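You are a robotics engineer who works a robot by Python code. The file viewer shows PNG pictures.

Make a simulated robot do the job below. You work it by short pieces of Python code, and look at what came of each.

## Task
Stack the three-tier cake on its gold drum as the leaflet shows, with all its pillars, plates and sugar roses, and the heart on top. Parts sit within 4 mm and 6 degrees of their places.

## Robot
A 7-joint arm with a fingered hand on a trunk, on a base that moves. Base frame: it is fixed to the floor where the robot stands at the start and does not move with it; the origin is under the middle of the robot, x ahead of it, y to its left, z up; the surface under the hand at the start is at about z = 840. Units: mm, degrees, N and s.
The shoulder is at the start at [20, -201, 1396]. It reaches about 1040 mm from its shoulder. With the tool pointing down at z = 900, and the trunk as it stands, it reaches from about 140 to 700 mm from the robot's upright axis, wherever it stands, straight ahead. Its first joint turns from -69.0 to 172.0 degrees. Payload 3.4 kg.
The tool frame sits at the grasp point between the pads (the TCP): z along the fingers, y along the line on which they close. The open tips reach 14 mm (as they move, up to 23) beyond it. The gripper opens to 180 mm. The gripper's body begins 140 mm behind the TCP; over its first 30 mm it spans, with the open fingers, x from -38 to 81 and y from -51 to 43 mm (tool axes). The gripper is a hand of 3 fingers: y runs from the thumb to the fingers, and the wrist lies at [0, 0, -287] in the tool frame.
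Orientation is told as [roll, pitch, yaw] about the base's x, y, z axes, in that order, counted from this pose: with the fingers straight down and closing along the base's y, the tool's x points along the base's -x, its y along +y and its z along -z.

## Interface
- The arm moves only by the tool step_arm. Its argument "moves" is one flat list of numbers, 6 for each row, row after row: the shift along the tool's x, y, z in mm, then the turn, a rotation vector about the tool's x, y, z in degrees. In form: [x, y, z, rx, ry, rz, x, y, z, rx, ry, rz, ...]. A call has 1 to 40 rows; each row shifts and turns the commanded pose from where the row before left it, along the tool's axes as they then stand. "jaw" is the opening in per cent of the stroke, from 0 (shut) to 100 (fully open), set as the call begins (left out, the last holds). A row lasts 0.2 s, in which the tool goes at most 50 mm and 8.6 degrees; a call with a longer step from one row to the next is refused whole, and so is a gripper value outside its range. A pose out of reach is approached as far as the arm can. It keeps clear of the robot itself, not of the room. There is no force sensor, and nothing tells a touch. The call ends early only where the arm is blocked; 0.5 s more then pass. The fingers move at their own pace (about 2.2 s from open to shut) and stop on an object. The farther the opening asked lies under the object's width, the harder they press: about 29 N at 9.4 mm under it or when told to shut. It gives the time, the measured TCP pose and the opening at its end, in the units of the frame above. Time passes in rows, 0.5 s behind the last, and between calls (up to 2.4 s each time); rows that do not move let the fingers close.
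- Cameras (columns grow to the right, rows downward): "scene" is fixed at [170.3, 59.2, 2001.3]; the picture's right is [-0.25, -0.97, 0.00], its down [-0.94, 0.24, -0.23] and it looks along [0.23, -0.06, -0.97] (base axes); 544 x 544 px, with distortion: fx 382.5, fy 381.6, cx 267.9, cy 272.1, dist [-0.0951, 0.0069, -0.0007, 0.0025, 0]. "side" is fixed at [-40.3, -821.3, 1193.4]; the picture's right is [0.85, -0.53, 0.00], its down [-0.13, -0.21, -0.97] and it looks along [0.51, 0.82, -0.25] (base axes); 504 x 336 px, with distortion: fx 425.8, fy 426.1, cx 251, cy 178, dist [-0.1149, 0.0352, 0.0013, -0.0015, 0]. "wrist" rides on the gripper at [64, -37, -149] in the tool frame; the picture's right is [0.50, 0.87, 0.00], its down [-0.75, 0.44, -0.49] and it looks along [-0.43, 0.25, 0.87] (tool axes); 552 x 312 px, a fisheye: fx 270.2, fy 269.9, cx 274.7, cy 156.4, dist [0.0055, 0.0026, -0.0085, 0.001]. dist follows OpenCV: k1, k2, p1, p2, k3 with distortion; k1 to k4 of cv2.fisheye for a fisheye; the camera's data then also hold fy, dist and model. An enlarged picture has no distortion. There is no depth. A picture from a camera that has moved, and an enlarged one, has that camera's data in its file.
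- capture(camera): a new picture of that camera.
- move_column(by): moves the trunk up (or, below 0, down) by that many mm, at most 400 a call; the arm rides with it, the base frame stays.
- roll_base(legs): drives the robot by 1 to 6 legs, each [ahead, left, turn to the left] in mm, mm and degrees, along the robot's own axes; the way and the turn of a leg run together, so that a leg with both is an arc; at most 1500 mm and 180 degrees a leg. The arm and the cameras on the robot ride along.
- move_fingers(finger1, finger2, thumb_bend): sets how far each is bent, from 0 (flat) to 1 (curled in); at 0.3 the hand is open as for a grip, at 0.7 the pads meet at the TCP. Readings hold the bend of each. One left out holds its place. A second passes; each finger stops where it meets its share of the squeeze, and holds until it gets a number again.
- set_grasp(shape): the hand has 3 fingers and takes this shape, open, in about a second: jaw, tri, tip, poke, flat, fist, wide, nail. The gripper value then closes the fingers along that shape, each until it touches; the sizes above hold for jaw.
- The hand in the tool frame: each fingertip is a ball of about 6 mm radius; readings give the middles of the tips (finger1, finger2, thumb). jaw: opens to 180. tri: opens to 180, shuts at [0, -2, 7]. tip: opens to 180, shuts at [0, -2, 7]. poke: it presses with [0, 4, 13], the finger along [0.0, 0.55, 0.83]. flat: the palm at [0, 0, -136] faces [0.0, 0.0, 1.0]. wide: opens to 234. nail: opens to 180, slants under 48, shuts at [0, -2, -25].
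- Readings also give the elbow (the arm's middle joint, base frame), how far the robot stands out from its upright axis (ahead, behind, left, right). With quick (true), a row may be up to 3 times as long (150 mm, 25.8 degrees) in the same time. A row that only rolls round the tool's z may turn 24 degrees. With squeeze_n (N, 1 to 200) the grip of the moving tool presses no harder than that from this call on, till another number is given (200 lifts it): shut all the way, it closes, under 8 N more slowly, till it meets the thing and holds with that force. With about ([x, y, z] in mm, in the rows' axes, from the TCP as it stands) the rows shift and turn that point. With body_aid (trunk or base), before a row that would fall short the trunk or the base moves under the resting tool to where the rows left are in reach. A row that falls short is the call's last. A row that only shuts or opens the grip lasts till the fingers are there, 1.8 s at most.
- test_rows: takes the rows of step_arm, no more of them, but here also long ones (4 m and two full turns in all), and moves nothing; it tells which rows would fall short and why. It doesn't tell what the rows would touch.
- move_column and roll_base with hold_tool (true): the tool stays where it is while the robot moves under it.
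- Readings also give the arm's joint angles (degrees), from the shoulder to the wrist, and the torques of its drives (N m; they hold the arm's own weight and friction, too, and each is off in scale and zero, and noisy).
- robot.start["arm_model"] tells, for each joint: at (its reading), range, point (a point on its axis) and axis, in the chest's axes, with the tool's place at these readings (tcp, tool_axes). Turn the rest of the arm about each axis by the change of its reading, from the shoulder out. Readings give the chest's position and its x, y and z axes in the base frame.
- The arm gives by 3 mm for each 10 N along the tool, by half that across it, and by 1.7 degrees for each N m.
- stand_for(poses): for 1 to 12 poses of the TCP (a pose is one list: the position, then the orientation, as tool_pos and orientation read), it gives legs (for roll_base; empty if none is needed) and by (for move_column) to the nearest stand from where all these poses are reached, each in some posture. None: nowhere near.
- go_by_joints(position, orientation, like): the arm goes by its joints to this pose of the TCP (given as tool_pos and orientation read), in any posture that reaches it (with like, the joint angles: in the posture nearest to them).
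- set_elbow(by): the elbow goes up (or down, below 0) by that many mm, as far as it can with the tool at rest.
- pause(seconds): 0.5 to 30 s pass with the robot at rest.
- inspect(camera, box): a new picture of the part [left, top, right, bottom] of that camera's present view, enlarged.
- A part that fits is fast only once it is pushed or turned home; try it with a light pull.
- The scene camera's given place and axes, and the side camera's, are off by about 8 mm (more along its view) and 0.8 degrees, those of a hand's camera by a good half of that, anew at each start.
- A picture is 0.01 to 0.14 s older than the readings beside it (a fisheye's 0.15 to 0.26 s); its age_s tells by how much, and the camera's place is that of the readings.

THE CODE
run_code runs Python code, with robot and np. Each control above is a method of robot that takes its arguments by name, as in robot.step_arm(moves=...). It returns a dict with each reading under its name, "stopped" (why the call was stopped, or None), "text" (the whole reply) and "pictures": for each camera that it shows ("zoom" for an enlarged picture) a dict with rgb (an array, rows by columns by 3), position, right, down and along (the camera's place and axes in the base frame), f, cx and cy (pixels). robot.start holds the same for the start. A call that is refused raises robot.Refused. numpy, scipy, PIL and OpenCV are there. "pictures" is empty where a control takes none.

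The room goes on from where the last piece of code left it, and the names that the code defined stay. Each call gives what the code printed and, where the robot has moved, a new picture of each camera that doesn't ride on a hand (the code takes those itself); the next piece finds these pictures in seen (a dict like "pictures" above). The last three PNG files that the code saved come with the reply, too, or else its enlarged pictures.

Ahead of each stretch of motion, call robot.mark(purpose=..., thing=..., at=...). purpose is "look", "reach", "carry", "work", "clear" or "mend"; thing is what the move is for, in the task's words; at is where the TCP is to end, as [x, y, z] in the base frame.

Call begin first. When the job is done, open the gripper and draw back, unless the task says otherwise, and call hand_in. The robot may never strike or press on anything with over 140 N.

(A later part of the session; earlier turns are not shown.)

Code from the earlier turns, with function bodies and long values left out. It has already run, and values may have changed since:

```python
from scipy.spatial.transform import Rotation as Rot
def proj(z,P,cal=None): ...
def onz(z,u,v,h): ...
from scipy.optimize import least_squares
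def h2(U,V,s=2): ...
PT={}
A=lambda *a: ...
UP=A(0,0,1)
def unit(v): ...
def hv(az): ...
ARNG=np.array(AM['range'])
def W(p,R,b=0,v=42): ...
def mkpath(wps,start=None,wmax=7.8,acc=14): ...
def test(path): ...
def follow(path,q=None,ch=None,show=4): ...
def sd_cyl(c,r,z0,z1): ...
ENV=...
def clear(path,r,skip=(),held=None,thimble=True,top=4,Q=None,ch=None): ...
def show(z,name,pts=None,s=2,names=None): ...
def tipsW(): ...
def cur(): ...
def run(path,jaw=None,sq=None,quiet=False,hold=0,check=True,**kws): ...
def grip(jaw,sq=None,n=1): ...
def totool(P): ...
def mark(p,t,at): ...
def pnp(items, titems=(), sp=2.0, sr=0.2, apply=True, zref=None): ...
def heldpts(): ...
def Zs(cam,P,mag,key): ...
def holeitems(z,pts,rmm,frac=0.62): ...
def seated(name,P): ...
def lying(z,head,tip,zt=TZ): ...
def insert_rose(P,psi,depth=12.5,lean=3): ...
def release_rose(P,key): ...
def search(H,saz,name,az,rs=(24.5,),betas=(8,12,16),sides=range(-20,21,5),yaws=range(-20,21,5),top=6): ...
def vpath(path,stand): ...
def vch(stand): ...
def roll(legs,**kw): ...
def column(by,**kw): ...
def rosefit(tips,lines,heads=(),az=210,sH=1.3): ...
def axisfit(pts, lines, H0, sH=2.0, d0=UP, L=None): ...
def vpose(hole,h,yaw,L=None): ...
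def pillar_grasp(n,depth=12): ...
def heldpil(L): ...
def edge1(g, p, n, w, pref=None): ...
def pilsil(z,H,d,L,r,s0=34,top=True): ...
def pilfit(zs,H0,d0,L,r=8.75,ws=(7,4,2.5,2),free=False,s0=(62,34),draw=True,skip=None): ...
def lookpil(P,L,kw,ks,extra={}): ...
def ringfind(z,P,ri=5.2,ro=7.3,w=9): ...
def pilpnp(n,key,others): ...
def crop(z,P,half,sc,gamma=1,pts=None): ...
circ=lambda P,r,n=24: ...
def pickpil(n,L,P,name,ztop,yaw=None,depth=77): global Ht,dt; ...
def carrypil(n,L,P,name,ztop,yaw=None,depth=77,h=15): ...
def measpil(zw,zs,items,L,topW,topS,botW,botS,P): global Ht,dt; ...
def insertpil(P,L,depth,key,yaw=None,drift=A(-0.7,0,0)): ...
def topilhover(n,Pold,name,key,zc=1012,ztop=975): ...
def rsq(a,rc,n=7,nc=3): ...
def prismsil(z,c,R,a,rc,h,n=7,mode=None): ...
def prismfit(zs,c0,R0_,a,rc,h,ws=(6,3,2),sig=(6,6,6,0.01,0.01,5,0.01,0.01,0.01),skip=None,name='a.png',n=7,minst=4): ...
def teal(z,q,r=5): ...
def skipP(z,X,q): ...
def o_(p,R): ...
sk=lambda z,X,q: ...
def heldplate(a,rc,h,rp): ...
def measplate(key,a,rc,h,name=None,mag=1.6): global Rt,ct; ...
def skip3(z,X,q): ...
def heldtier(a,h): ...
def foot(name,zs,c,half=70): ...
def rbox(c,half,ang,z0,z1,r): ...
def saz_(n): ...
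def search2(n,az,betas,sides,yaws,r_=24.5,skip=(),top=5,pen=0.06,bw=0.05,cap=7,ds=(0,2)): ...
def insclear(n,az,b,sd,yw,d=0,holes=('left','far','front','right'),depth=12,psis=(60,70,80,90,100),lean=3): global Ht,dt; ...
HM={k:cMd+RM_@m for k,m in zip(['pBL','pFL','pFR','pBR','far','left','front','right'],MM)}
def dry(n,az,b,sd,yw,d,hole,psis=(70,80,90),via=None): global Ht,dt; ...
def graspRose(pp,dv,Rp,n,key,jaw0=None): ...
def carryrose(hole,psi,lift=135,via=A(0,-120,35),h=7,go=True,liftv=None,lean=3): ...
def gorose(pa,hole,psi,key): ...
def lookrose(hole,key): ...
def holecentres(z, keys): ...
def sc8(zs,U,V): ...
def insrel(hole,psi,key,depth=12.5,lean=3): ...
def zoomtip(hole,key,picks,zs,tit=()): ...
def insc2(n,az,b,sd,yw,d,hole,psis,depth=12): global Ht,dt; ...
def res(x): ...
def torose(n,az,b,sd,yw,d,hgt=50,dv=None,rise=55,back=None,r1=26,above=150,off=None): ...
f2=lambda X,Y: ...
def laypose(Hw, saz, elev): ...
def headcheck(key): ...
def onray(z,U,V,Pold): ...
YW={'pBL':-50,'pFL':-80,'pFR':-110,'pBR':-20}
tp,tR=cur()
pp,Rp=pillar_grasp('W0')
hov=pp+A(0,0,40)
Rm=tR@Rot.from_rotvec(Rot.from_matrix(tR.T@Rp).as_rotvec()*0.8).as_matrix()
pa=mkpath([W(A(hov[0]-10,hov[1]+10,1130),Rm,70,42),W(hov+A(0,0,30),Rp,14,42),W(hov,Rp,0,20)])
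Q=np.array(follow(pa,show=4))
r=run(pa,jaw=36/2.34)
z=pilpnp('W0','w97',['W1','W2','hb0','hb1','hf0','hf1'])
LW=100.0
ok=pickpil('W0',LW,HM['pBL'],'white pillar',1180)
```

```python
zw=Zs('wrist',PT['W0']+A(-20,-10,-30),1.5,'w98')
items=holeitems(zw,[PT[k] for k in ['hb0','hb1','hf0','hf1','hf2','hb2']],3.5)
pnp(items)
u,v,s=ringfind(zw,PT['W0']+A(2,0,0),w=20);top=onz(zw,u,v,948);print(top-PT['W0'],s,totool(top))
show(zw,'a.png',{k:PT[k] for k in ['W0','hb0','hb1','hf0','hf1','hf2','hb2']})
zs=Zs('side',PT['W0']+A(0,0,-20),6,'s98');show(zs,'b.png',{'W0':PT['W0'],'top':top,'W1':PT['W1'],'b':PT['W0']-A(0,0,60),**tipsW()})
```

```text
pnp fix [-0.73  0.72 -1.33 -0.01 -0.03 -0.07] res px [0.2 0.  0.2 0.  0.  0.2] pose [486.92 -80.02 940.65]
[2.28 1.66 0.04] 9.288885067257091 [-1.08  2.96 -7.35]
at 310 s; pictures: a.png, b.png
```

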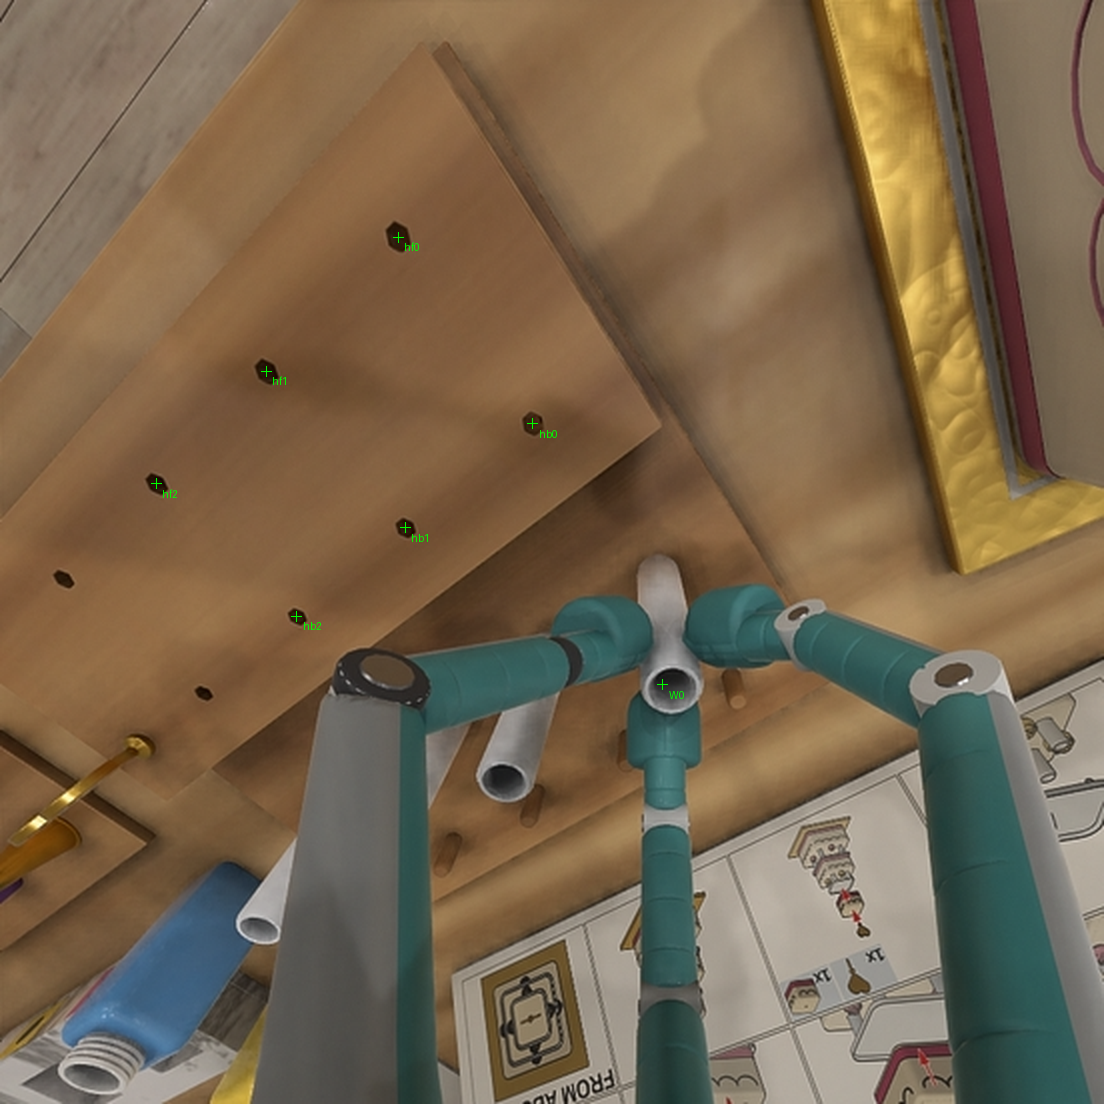

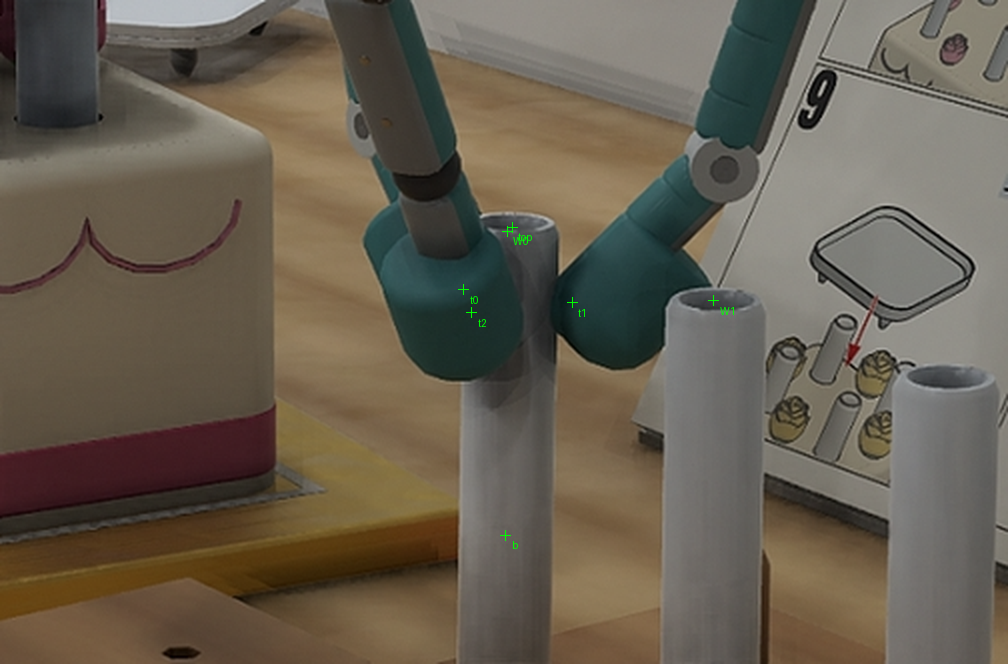

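```python
Ht=totool(top);dt=unit(totool(PT['W0']-A(0,0,LW))-Ht)
def carryw(n,k,zb,h=19,lift=32):
    P=HM[k];yaw=YW[k]
    ENV.pop(n,None);tp,tR=cur();p1,R1=vpose(P,h,yaw,LW);zt=zb+LW+Ht[2]
    pa=mkpath([W(tp+A(0,0,lift),tR,8,20),W(A(tp[0],tp[1],zt),tR,90,42),W(A(p1[0],p1[1],zt),R1,25,42),W(p1,R1,0,20)])
    Q=np.array(follow(pa,show=0))
    cl=clear(pa[3:],16,held=heldpil(LW),thimble=False,top=4,Q=Q[3:]);print(len(pa),cl,np.round(np.minimum(Q-ARNG[:,0],ARNG[:,1]-Q).min(0)))
    if cl[0][0]<9: return None
    mark('carry','white pillar',vpose(P,-67,yaw,LW)[0])
    return run(pa,hold=1)
r=carryw('W0','pBL',1090)
if r: zw,zs=lookpil(HM['pBL'],LW,'w99','s99',HM)
```

```text
16 [(17.0, 'yB', 'held', 12), (17.0, 'yL', 'held', 12), (18.2, 'mid', 'held', 12), (35.6, 'yR', 'held', 8)] [ 88.  57.  69.  24.  76.   7. 130.]
t 313.4 stopped None pos [488.4, 179.1, 1159.1] ori [1.7, 0.2, -50.1] open 13.5 q [ 83.  34. -79. 117.  86. -98.  42.] elb [ 332. -155. 1394.]
  read-plan [ 2.23 -0.93 -0.57] rot [ 0.25 -0.07 -0.1 ] tips [[11.7, 6.3, 7.2], [-11.3, 7.1, 6.3], [-0.1, -9.9, 7.5]]
at 313 s; pictures: scene, side, a.png, b.png
```

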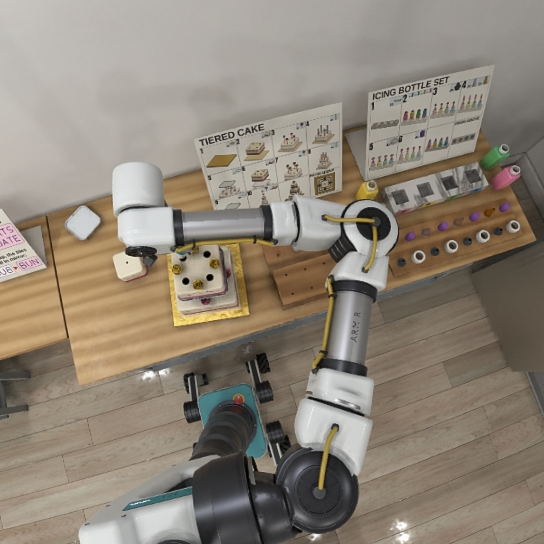

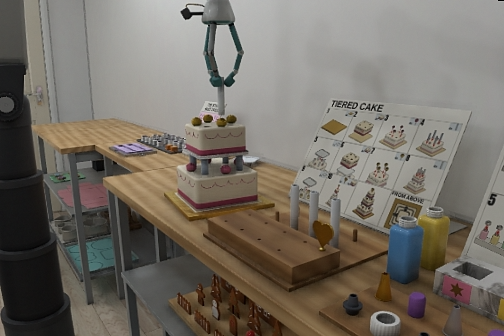

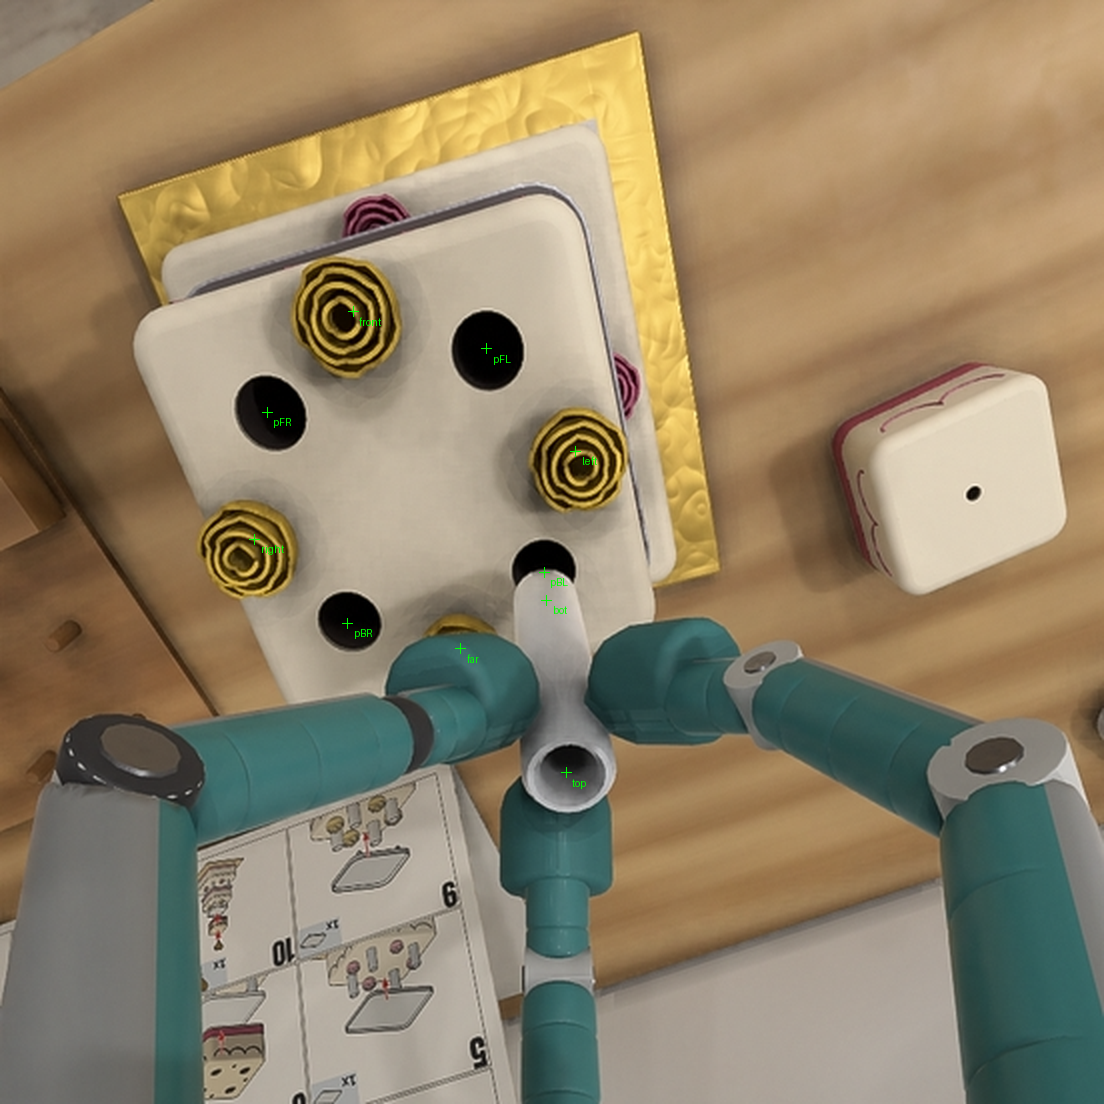

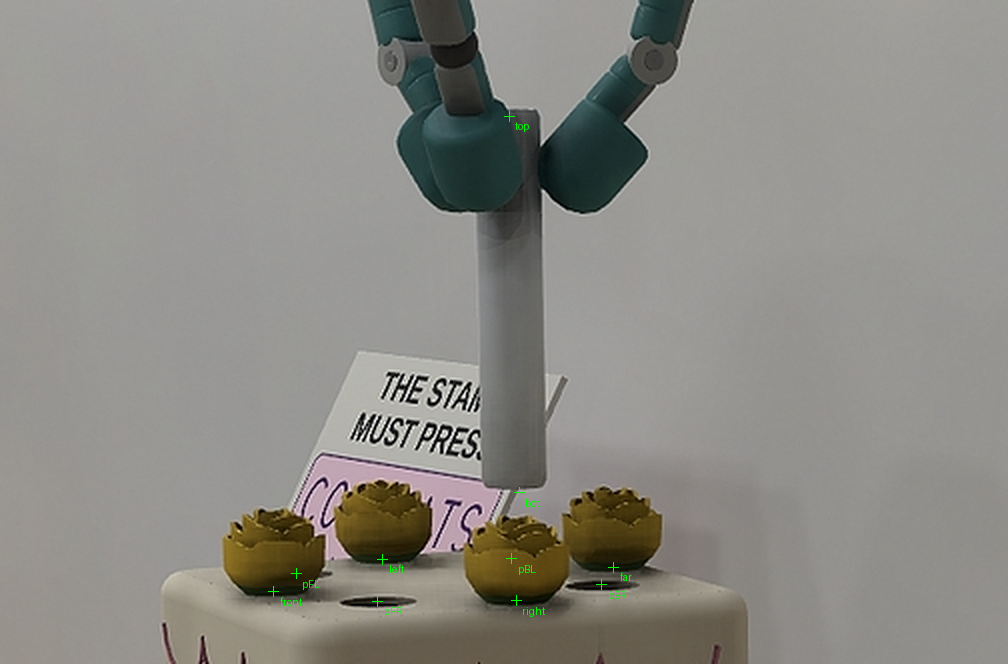

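```python
zw,zs=lookpil(HM['pBL'],LW,'w100','s100',HM)
items=holeitems(zw,[HM[k] for k in ['pFL','pFR','pBR']],9.6)
print([(round((i[2]+.5)*2-.5,1),round((i[3]+.5)*2-.5,1)) for i in items])
H0,bot=measpil(zw,zs,items,LW,(568,774),(508,112),(545,601),(514,485),HM['pBL'])
print(Ht,dt)
```

```text
[(np.float64(487.3), np.float64(350.3)), (np.float64(270.4), np.float64(412.6)), (np.float64(349.4), np.float64(621.2))]
ring 569.7404834660576 774.6555535056667 9.159126728558787
pnp fix [-0.36 -0.03  1.26 -0.08 -0.    0.04] res px [0.5 0.5 0.7 0.2] pose [ 488.23  178.81 1159.9 ]
manual (array([ 491.27,  180.  , 1167.29]), [0.13581223844160123, 0.1358122384415268]) (array([ 490.34,  179.74, 1068.43]), [0.5738907758542, 0.573890775854237])
top [ 491.15  180.19 1167.83] bot [ 489.79  179.81 1067.83] tilt deg [-0.78 -0.22] L 100.0 r 8.80 n 57 inl 55
foot-hole [ 0.8  -1.16 19.74]
[-1.02  3.3  -7.3 ] [ 0.01 -0.04  1.  ]
at 313 s; pictures: b.png, a.png
```

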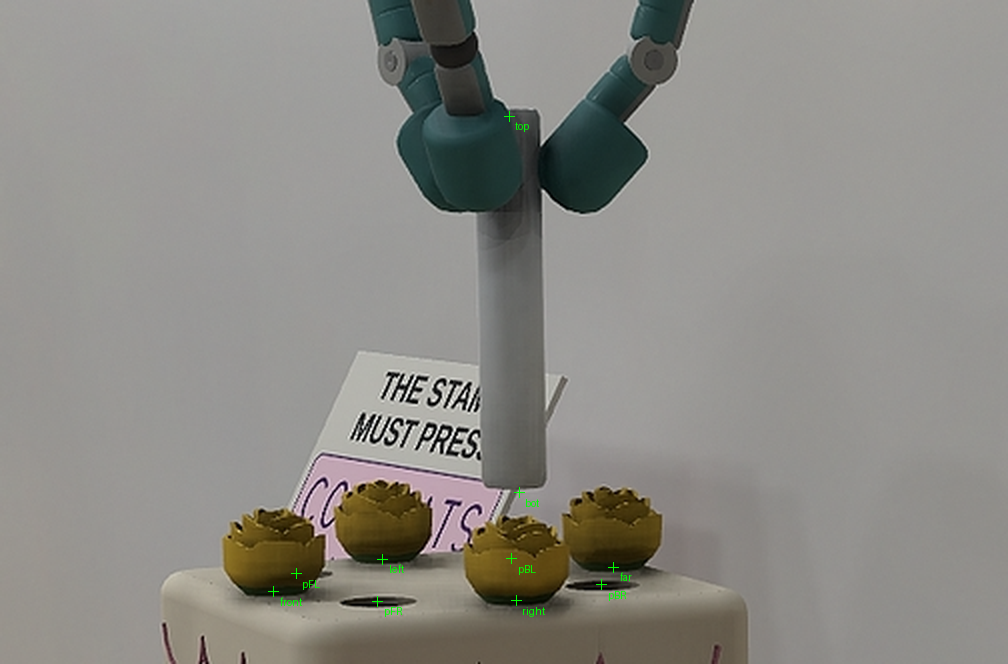

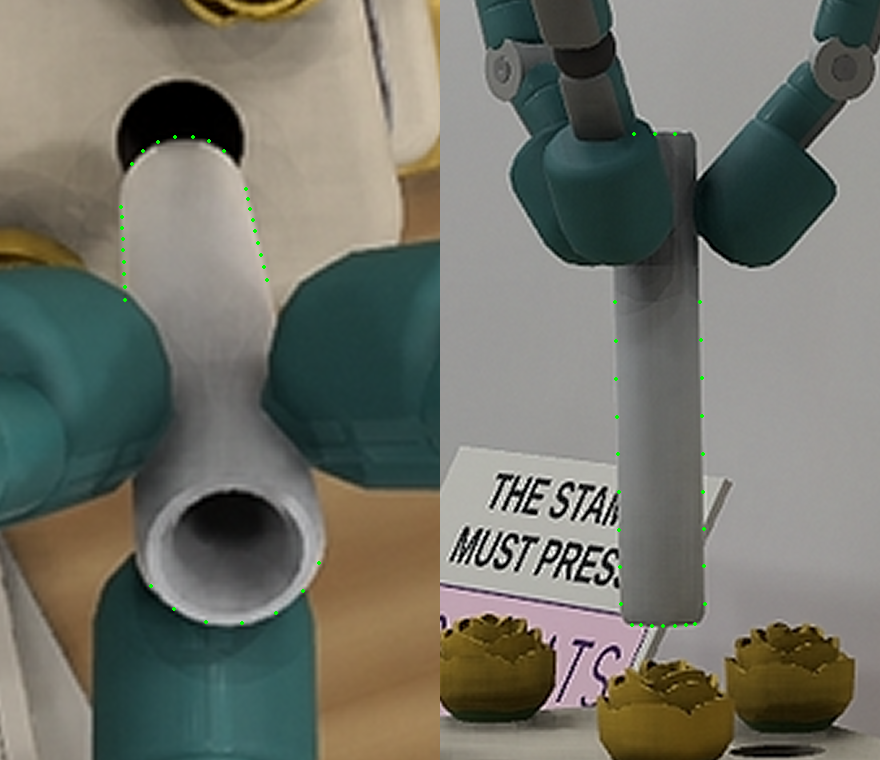

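```python
P=HM['pBL']
p3,R3=vpose(P,-66,YW['pBL'],LW);print(clear([(p3,R3)],14,thimble=False,top=2),clear([(p3,R3)],24,thimble=False,top=2))
ok=insertpil(P,LW,66,'w101',yaw=YW['pBL'],drift=A(-0.4,0,0))
print(ok)
zw,zs=lookpil(P,LW,'w102','s102',HM)
```

```text
[(7.2, 'yL', 'f0_0', 0), (9.0, 'yB', 'f1_0', 0)] [(4.7, 'yL', 'f0_0', 0), (6.4, 'yB', 'f1_0', 0)]
ring moved px [1.88 0.24] 9.69718925370008
t 316.7 stopped None pos [485.3, 180.5, 1073.6] ori [2.2, -0.3, -50.0] open 13.5 q [ 75.  34. -84. 116.  76. -92.  42.] elb [ 324. -157. 1349.]
  read-plan [-0.36  0.71 -1.06] rot [-0.03  0.13  0.01] tips [[11.7, 6.3, 7.2], [-11.3, 7.1, 6.3], [0.0, -11.6, 5.8]]
ring moved px at the end [1.5  0.68] 9.316107793028852
True
at 317 s; pictures: scene, side, a.png, b.png
```

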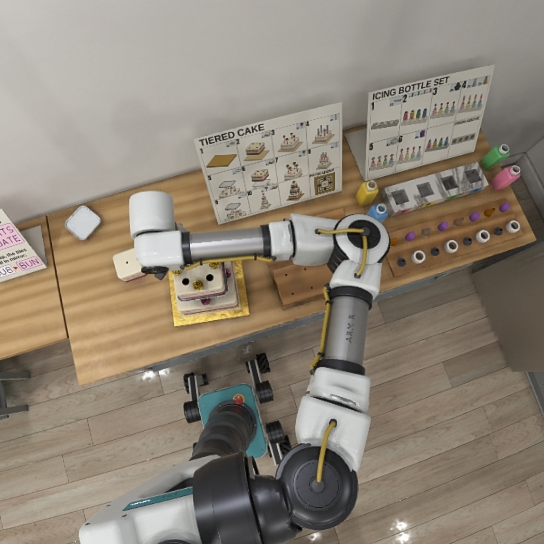

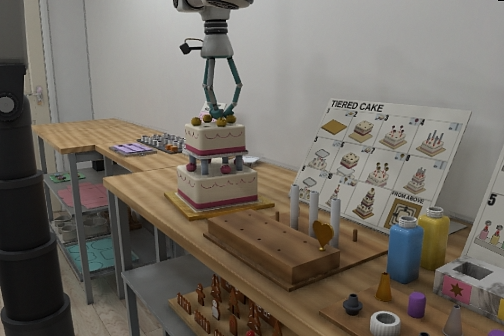

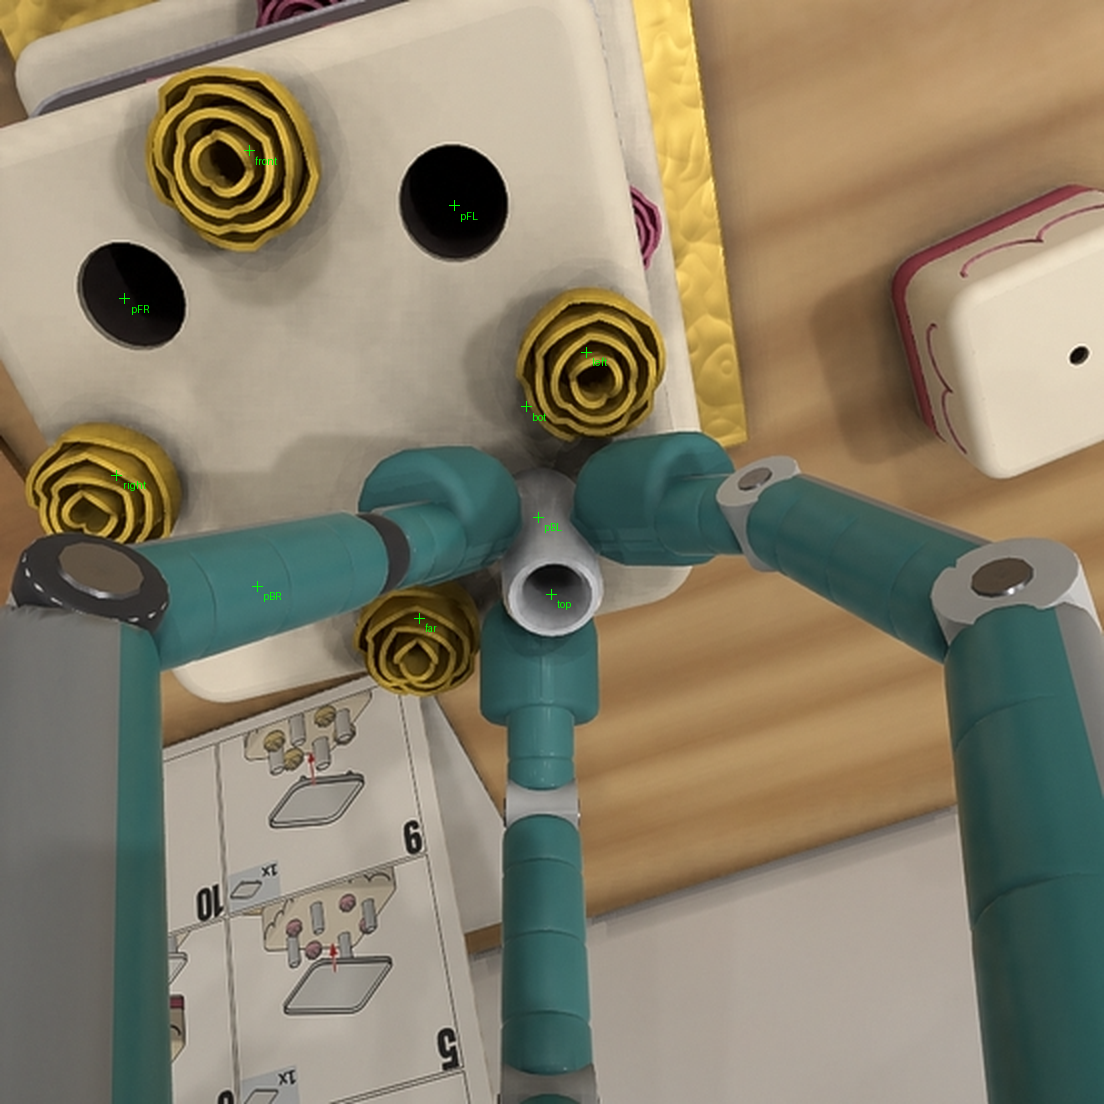

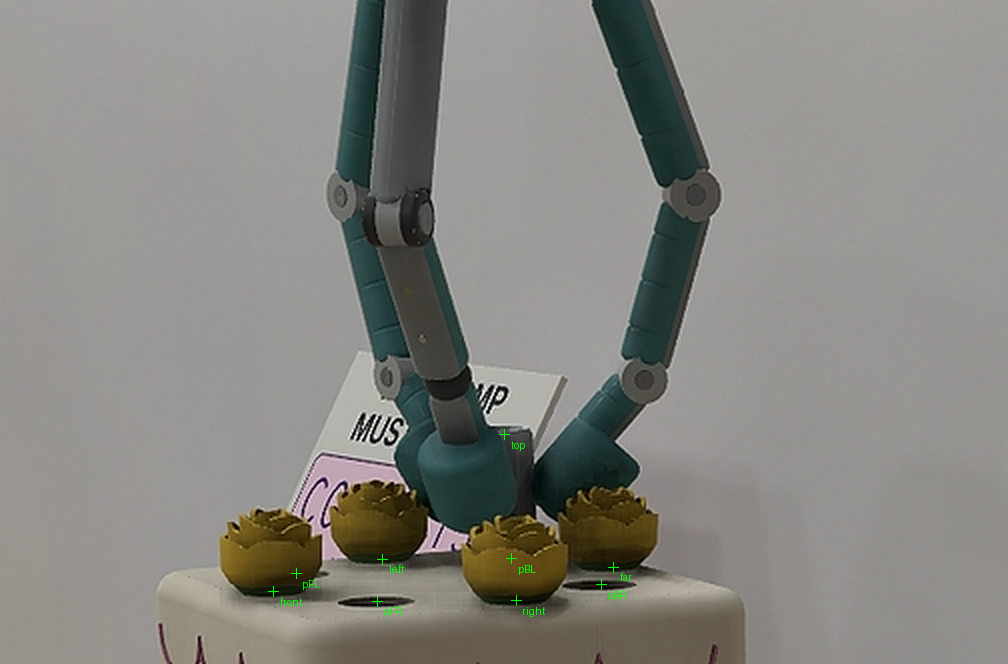

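```python
def tonextw(n,k,zc=1112):
    tp,tR=cur();pp,Rp=pillar_grasp(n)
    mark('clear','white pillar',A(tp[0],tp[1],zc))
    ENV['w'+k]=sd_cyl(HM[k],8.8,1048,1081)
    hov=pp+A(0,0,40)
    pa=mkpath([W(A(tp[0],tp[1],zc),tR,14,30),W(A(hov[0],hov[1]+15,zc),Rp,70,42),W(hov,Rp,0,25)])
    Q=np.array(follow(pa,show=0));cl=clear(pa[3:],24,thimble=False,Q=Q[3:]);print(len(pa),cl)
    if cl[0][0]<6: return None
    grip(34/2.34)
    mark('reach','white pillar',pp)
    return run(pa)
r=tonextw('W1','pBL')
zs=Zs('side',HM['pBL']+A(0,0,60),5,'s103');show(zs,'b.png',{**HM,'top':HM['pBL']+A(0,0,33)})
zc=Zs('scene',A(455,153,1048),6,'c103');show(zc,'c.png',{**HM})
```

```text
16 [(20.0, 'wpBL', 'f0_0', 0), (25.5, 'W1', 'f0_0', 12), (30.8, 'yB', 'f1_0', 0), (32.4, 'yR', 'f2_0', 0)]
grip: t 317.9 open 34.7 tips [[20.1, 12.0, 7.0], [-21.5, 12.2, 7.0], [-0.4, -23.4, 6.5]] pos [485.2, 180.8, 1073.6] None
t 321.5 stopped None pos [491.1, -140.3, 981.8] ori [0.0, -0.2, -61.9] open 34.7 q [ 66.  65. -84. 108.  75. -78.  16.] elb [ 172. -307. 1357.]
  read-plan [ 0.86  0.85 -1.47] rot [-0.18 -0.09  0.1 ] tips [[20.1, 12.0, 7.0], [-21.5, 12.2, 7.0], [-0.4, -23.4, 6.5]]
at 322 s; pictures: scene, side, b.png, c.png
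```

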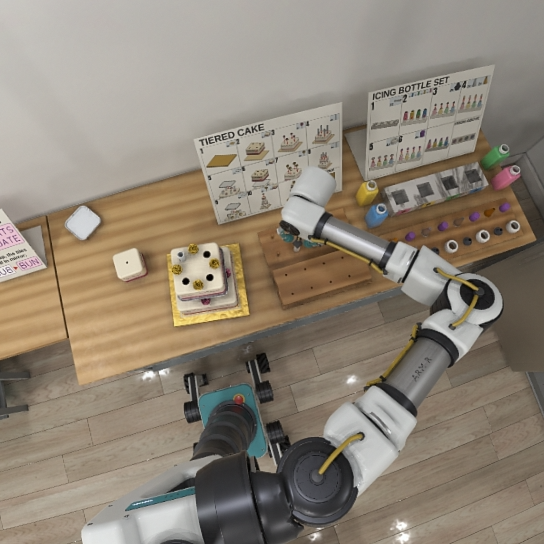

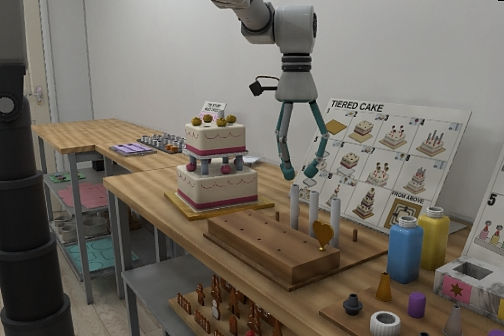

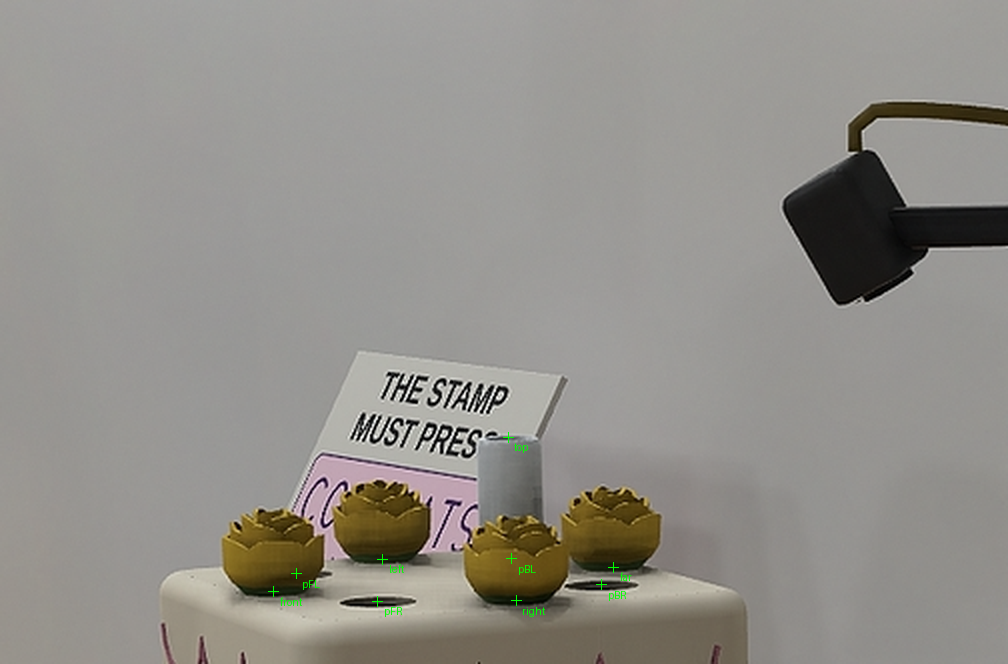

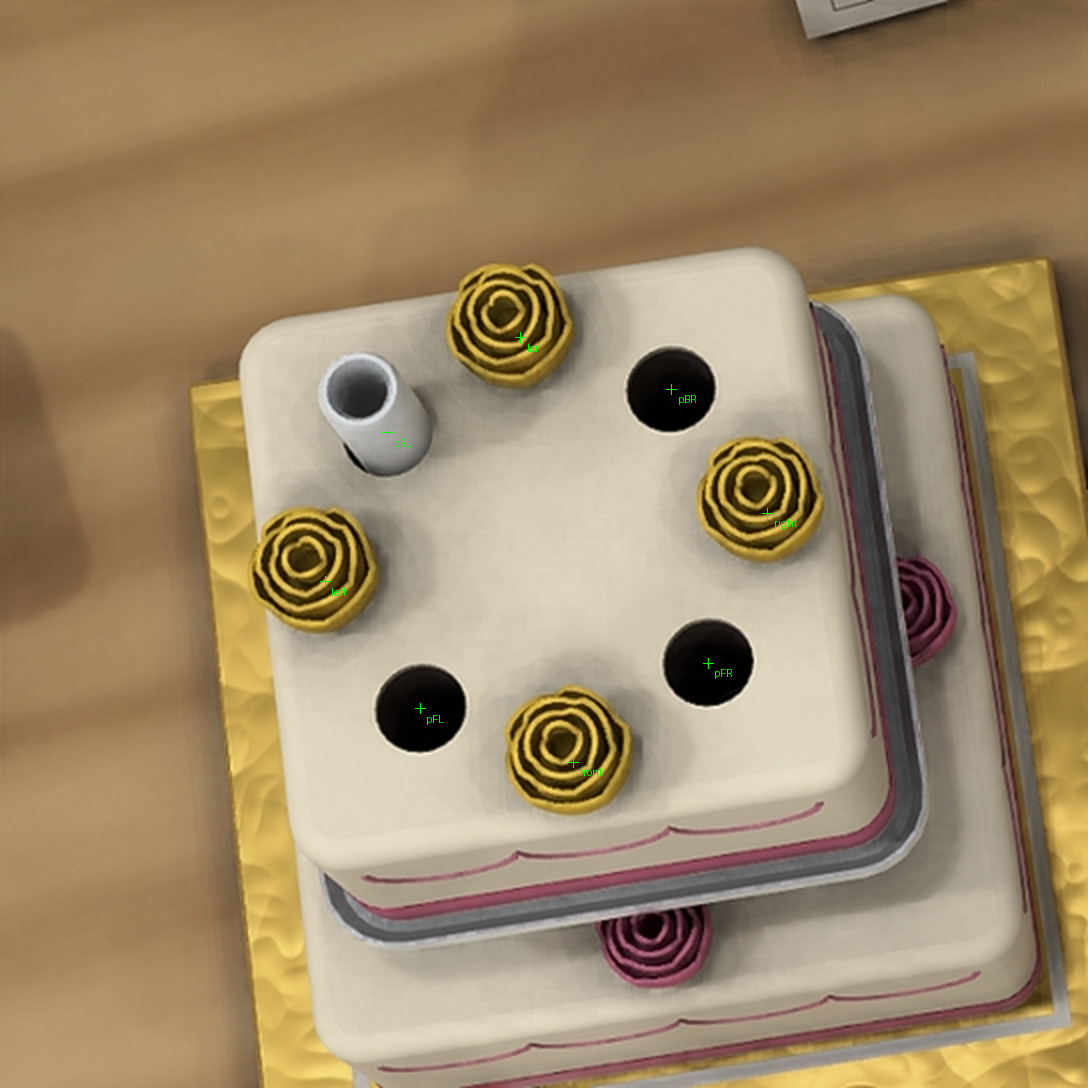

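```python
def pickw(n,key,oth,holes):
    global Ht,dt
    z=pilpnp(n,key+'a',oth)
    pp,Rp=pillar_grasp(n,11)
    run(mkpath([W(pp+A(0,0,22),Rp,6,14),W(pp,Rp,0,12)]),check=False,quiet=True)
    r=grip(0,8)
    if r['opening']<8: print('EMPTY');return False
    zw=Zs('wrist',PT[n]+A(-20,-10,-30),1.5,key+'b')
    pnp(holeitems(zw,[PT[k] for k in holes],3.5))
    u,v,s=ringfind(zw,PT[n],w=20);top=onz(zw,u,v,948);print('top shift',top-PT[n],s,totool(top))
    show(zw,'a.png',{k:PT[k] for k in [n]+holes})
    if s<5.5 or np.linalg.norm(top-PT[n])>6: print('CHECK');return False
    Ht=totool(top);dt=unit(totool(PT[n]-A(0,0,LW))-Ht);return True
ok=pickw('W1','w104',['W2','hb0','hb1','hb2','hf0','hf1','hf2'],['hb0','hb1','hb2','hf0','hf1','hf2'])
if ok:
    r=carryw('W1','pFL',1095)
    if r: zw,zs=lookpil(HM['pFL'],LW,'w105','s105',HM)
```

```text
pnp fix [ 0.38 -0.04  0.82  0.02 -0.    0.01] res px [0.1 0.1 0.2 0.  0.1 0.1 0.  0.1] pose [ 490.58 -140.18  983.12]
grip: t 324.5 open 15.6 tips [[10.5, 6.7, 6.7], [-9.1, 4.6, 7.0], [0.4, -12.9, 5.8]] pos [490.6, -141.3, 943.9] None
pnp fix [-0.5  -0.02 -0.49 -0.   -0.01  0.05] res px [0.1 0.3 0.1 0.  0.1 0.1] pose [ 489.82 -141.44  943.67]
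top shift [-1.93  0.63  0.03] 9.31379185188727 [ 1.51 -0.89 -4.33]
18 [(17.0, 'yF', 'held', 14), (17.0, 'yL', 'held', 14), (18.2, 'mid', 'held', 14), (23.0, 'yR', 'held', 10)] [78. 59. 59. 18. 68. 16. 93.]
t 328.4 stopped None pos [429.8, 185.5, 1165.3] ori [-0.7, 0.9, -79.7] open 16.0 q [ 84.  35. -79. 125.  91. -98.  80.] elb [ 329. -164. 1403.]
  read-plan [ 1.64 -0.45  2.56] rot [ 0.23 -0.02  0.3 ] tips [[11.8, 6.6, 7.4], [-9.1, 4.6, 7.0], [-1.1, -14.0, 5.4]]
at 328 s; pictures: scene, side, a.png, b.png
```

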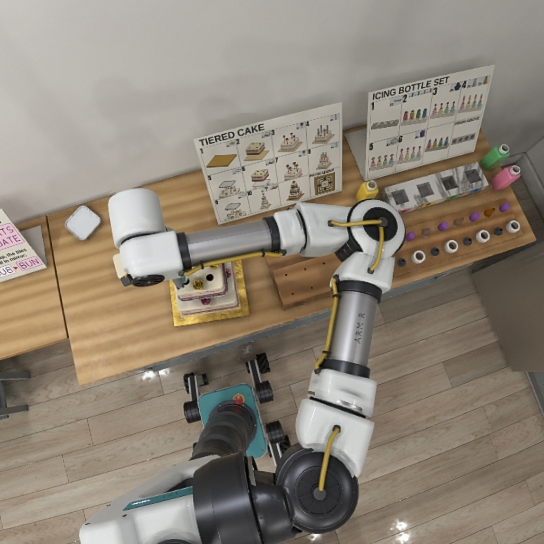

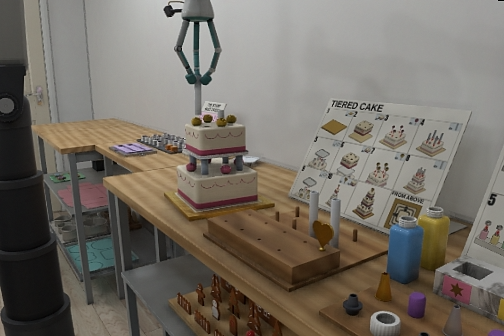

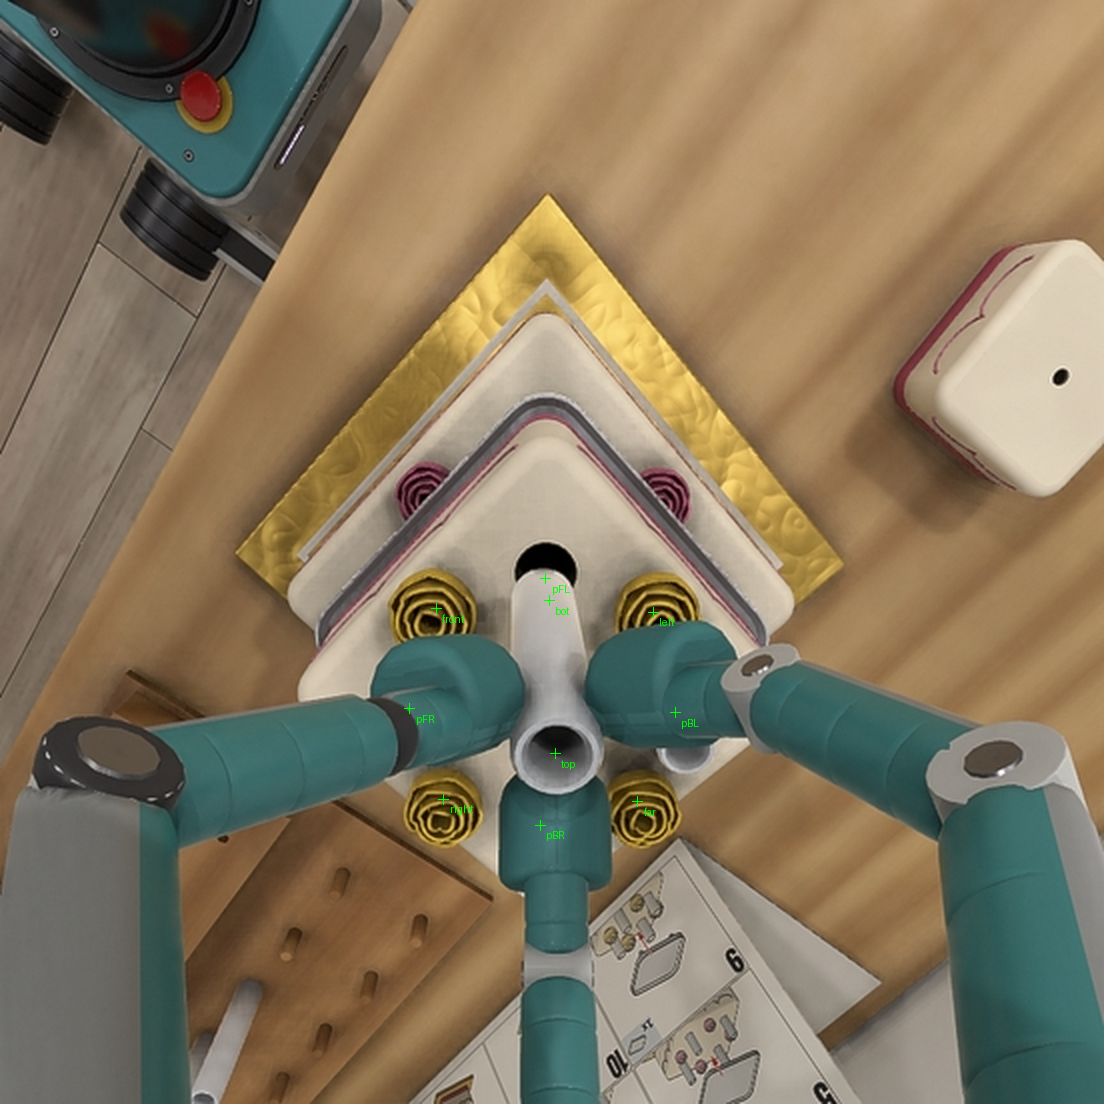

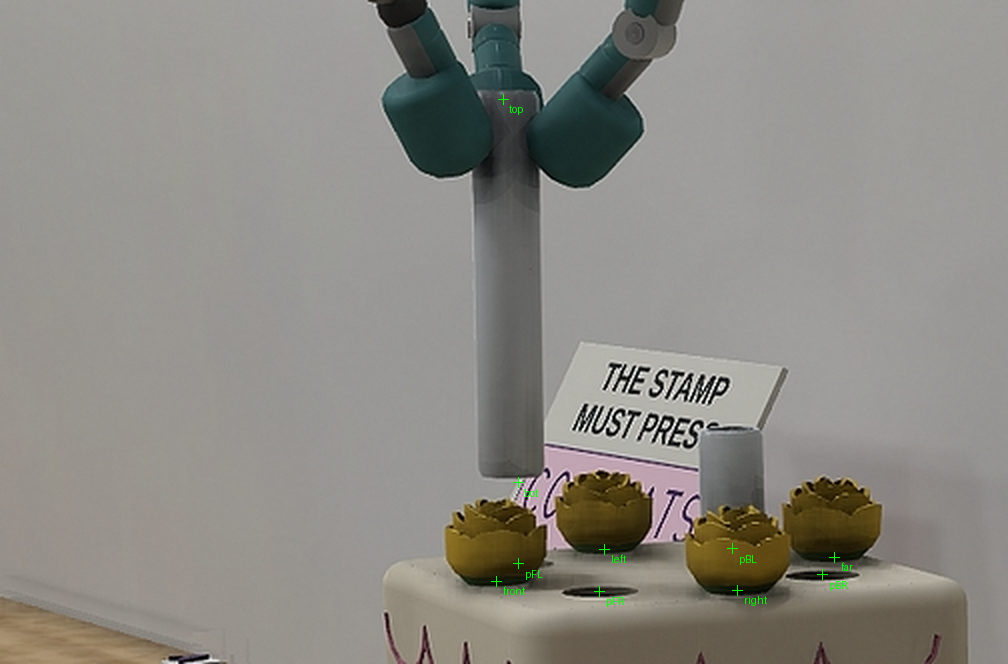

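```python
def holearc(z,P,r=9.6,angs=None,w=5):
    # fits the visible rim of a dark hole; returns the image centre
    g=z['rgb'].astype(float).mean(2);from scipy.ndimage import map_coordinates as mc
    c=proj(z,P);off=np.zeros(2)
    for w_ in (w,2.5,1.8):
        N=[];D=[]
        for a in range(0,360,8):
            q=proj(z,P+r*hv(a));t=unit(proj(z,P+r*hv(a+2))-q);n=np.array([-t[1],t[0]]);n*=np.sign(n@(q-c))
            s=np.linspace(-w_-2,w_+2,61);X=q+off+s[:,None]*n;v=mc(g,[X[:,1],X[:,0]],order=1)
            if v[:6].mean()>45 or v[-6:].mean()<100: continue
            th=(v[:6].mean()+v[-6:].mean())*0.55;i=np.where(v<th)[0].max()
            if i>=60: continue
            D.append(s[i]+(th-v[i])/(v[i+1]-v[i])*(s[1]-s[0]));N.append(np.r_[n,a])
        N=np.array(N);D=np.array(D)
        if angs is not None:
            m=np.array([angs(n[:2]) for n in N]);N=N[m];D=D[m]
        f=least_squares(lambda x:np.r_[N[:,:2]@x[:2]+x[2]-D,x[2]/0.5*0.3],np.zeros(3),loss='cauchy',f_scale=0.3);off=off+f.x[:2]
    print('arc',len(D),'off',off,'dr',round(f.x[2],2),'rms',np.round(np.median(np.abs(f.fun)),2));return (z,P,*(c+off))
zw,zs=lookpil(HM['pFL'],LW,'w106','s106',HM)
it=holearc(zw,HM['pFL'],angs=lambda n:n[1]<-0.15)
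items=[it,it,(zw,PT['dFL'],*h2(548,194)),(zw,PT['dFR'],*h2(235,553))]+holeitems(zw,[PT['Sh']],3.5)
H0,bot=measpil(zw,zs,items,LW,(557,757),(505,93),(544,599),(511,474),HM['pFL'])
print(Ht,dt)
```

```text
arc 20 off [-0.18 -2.77] dr -0.14 rms 0.06
ring 556.7592871147925 754.9126723309523 9.14999717492146
pnp fix [ 0.51 -0.77  1.85  0.02 -0.03  0.08] res px [0.5 0.5 0.6 0.8 1.1 0.6] pose [ 429.62  184.86 1167.22]
manual (array([ 428.74,  186.07, 1171.52]), [0.5519252639306741, 0.5519252639306106]) (array([ 426.33,  186.47, 1072.44]), [0.6831275000825581, 0.6831275000826186])
top [ 428.63  186.15 1171.87] bot [ 425.78  186.77 1071.89] tilt deg [-1.63  0.36] L 100.0 r 8.75 n 57 inl 53
foot-hole [-1.3  -0.47 23.81]
[ 1.42 -0.7  -4.26] [-0.   -0.02  1.  ]
at 328 s; pictures: b.png, a.png
```

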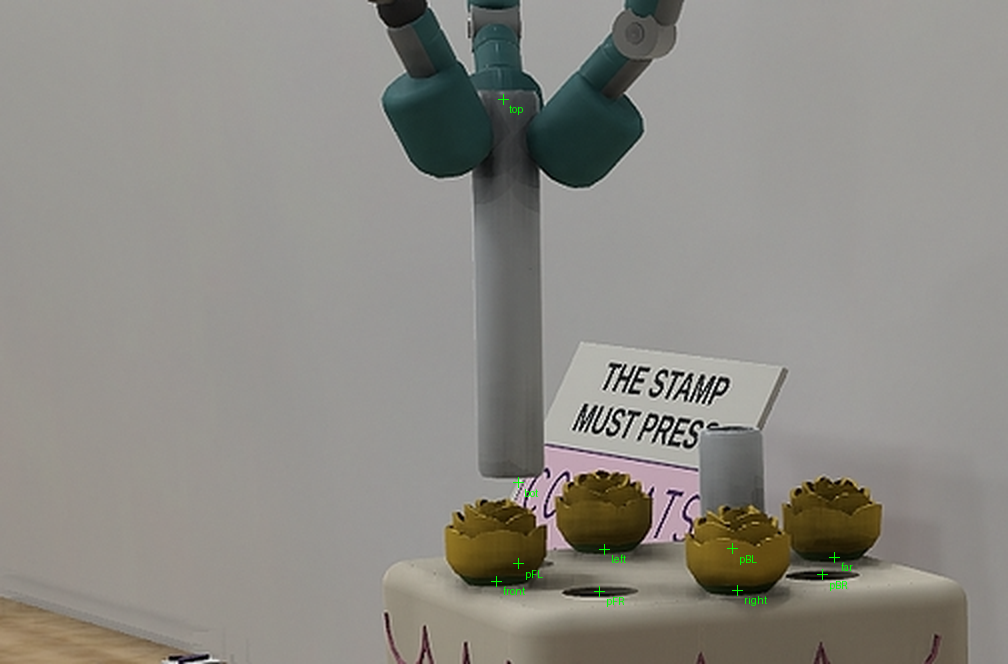

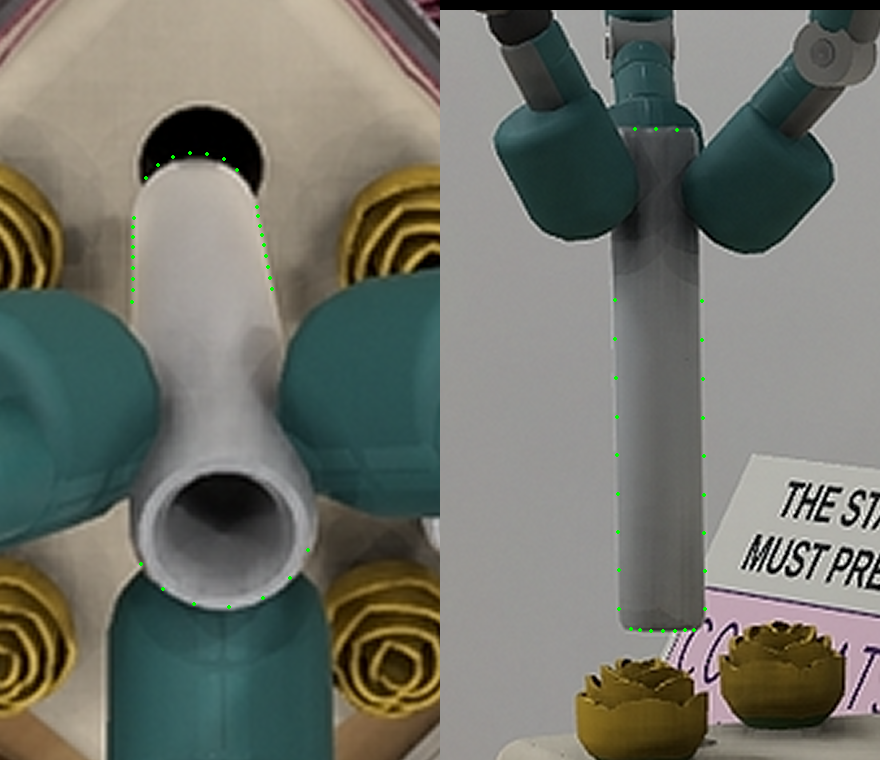

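```python
P=HM['pFL']
p3,R3=vpose(P,-65.5,YW['pFL'],LW);print(clear([(p3,R3)],14,thimble=False,top=2),clear([(p3,R3)],23,thimble=False,top=2))
ok=insertpil(P,LW,65.5,'w107',yaw=YW['pFL'],drift=A(0,0,0))
print(ok)
zw,zs=lookpil(P,LW,'w108','s108',HM)
```

```text
[(9.8, 'yF', 'f2_0', 0), (10.1, 'yL', 'f0_0', 0)] [(7.4, 'yF', 'f2_0', 0), (8.1, 'yL', 'f0_0', 0)]
ring moved px [-0.36  0.72] 9.359174754509528
t 332.5 stopped None pos [427.7, 186.0, 1074.9] ori [1.0, 0.3, -80.2] open 15.9 q [ 77.  36. -87. 126.  78. -92.  80.] elb [ 321. -166. 1351.]
  read-plan [-0.38  0.01 -3.44] rot [ 0.09 -0.05 -0.2 ] tips [[11.0, 6.2, 6.5], [-9.1, 4.6, 7.0], [-1.1, -14.0, 5.4]]
ring moved px at the end [-0.4   0.73] 9.565371170553608
True
at 333 s; pictures: scene, side, a.png, b.png
```

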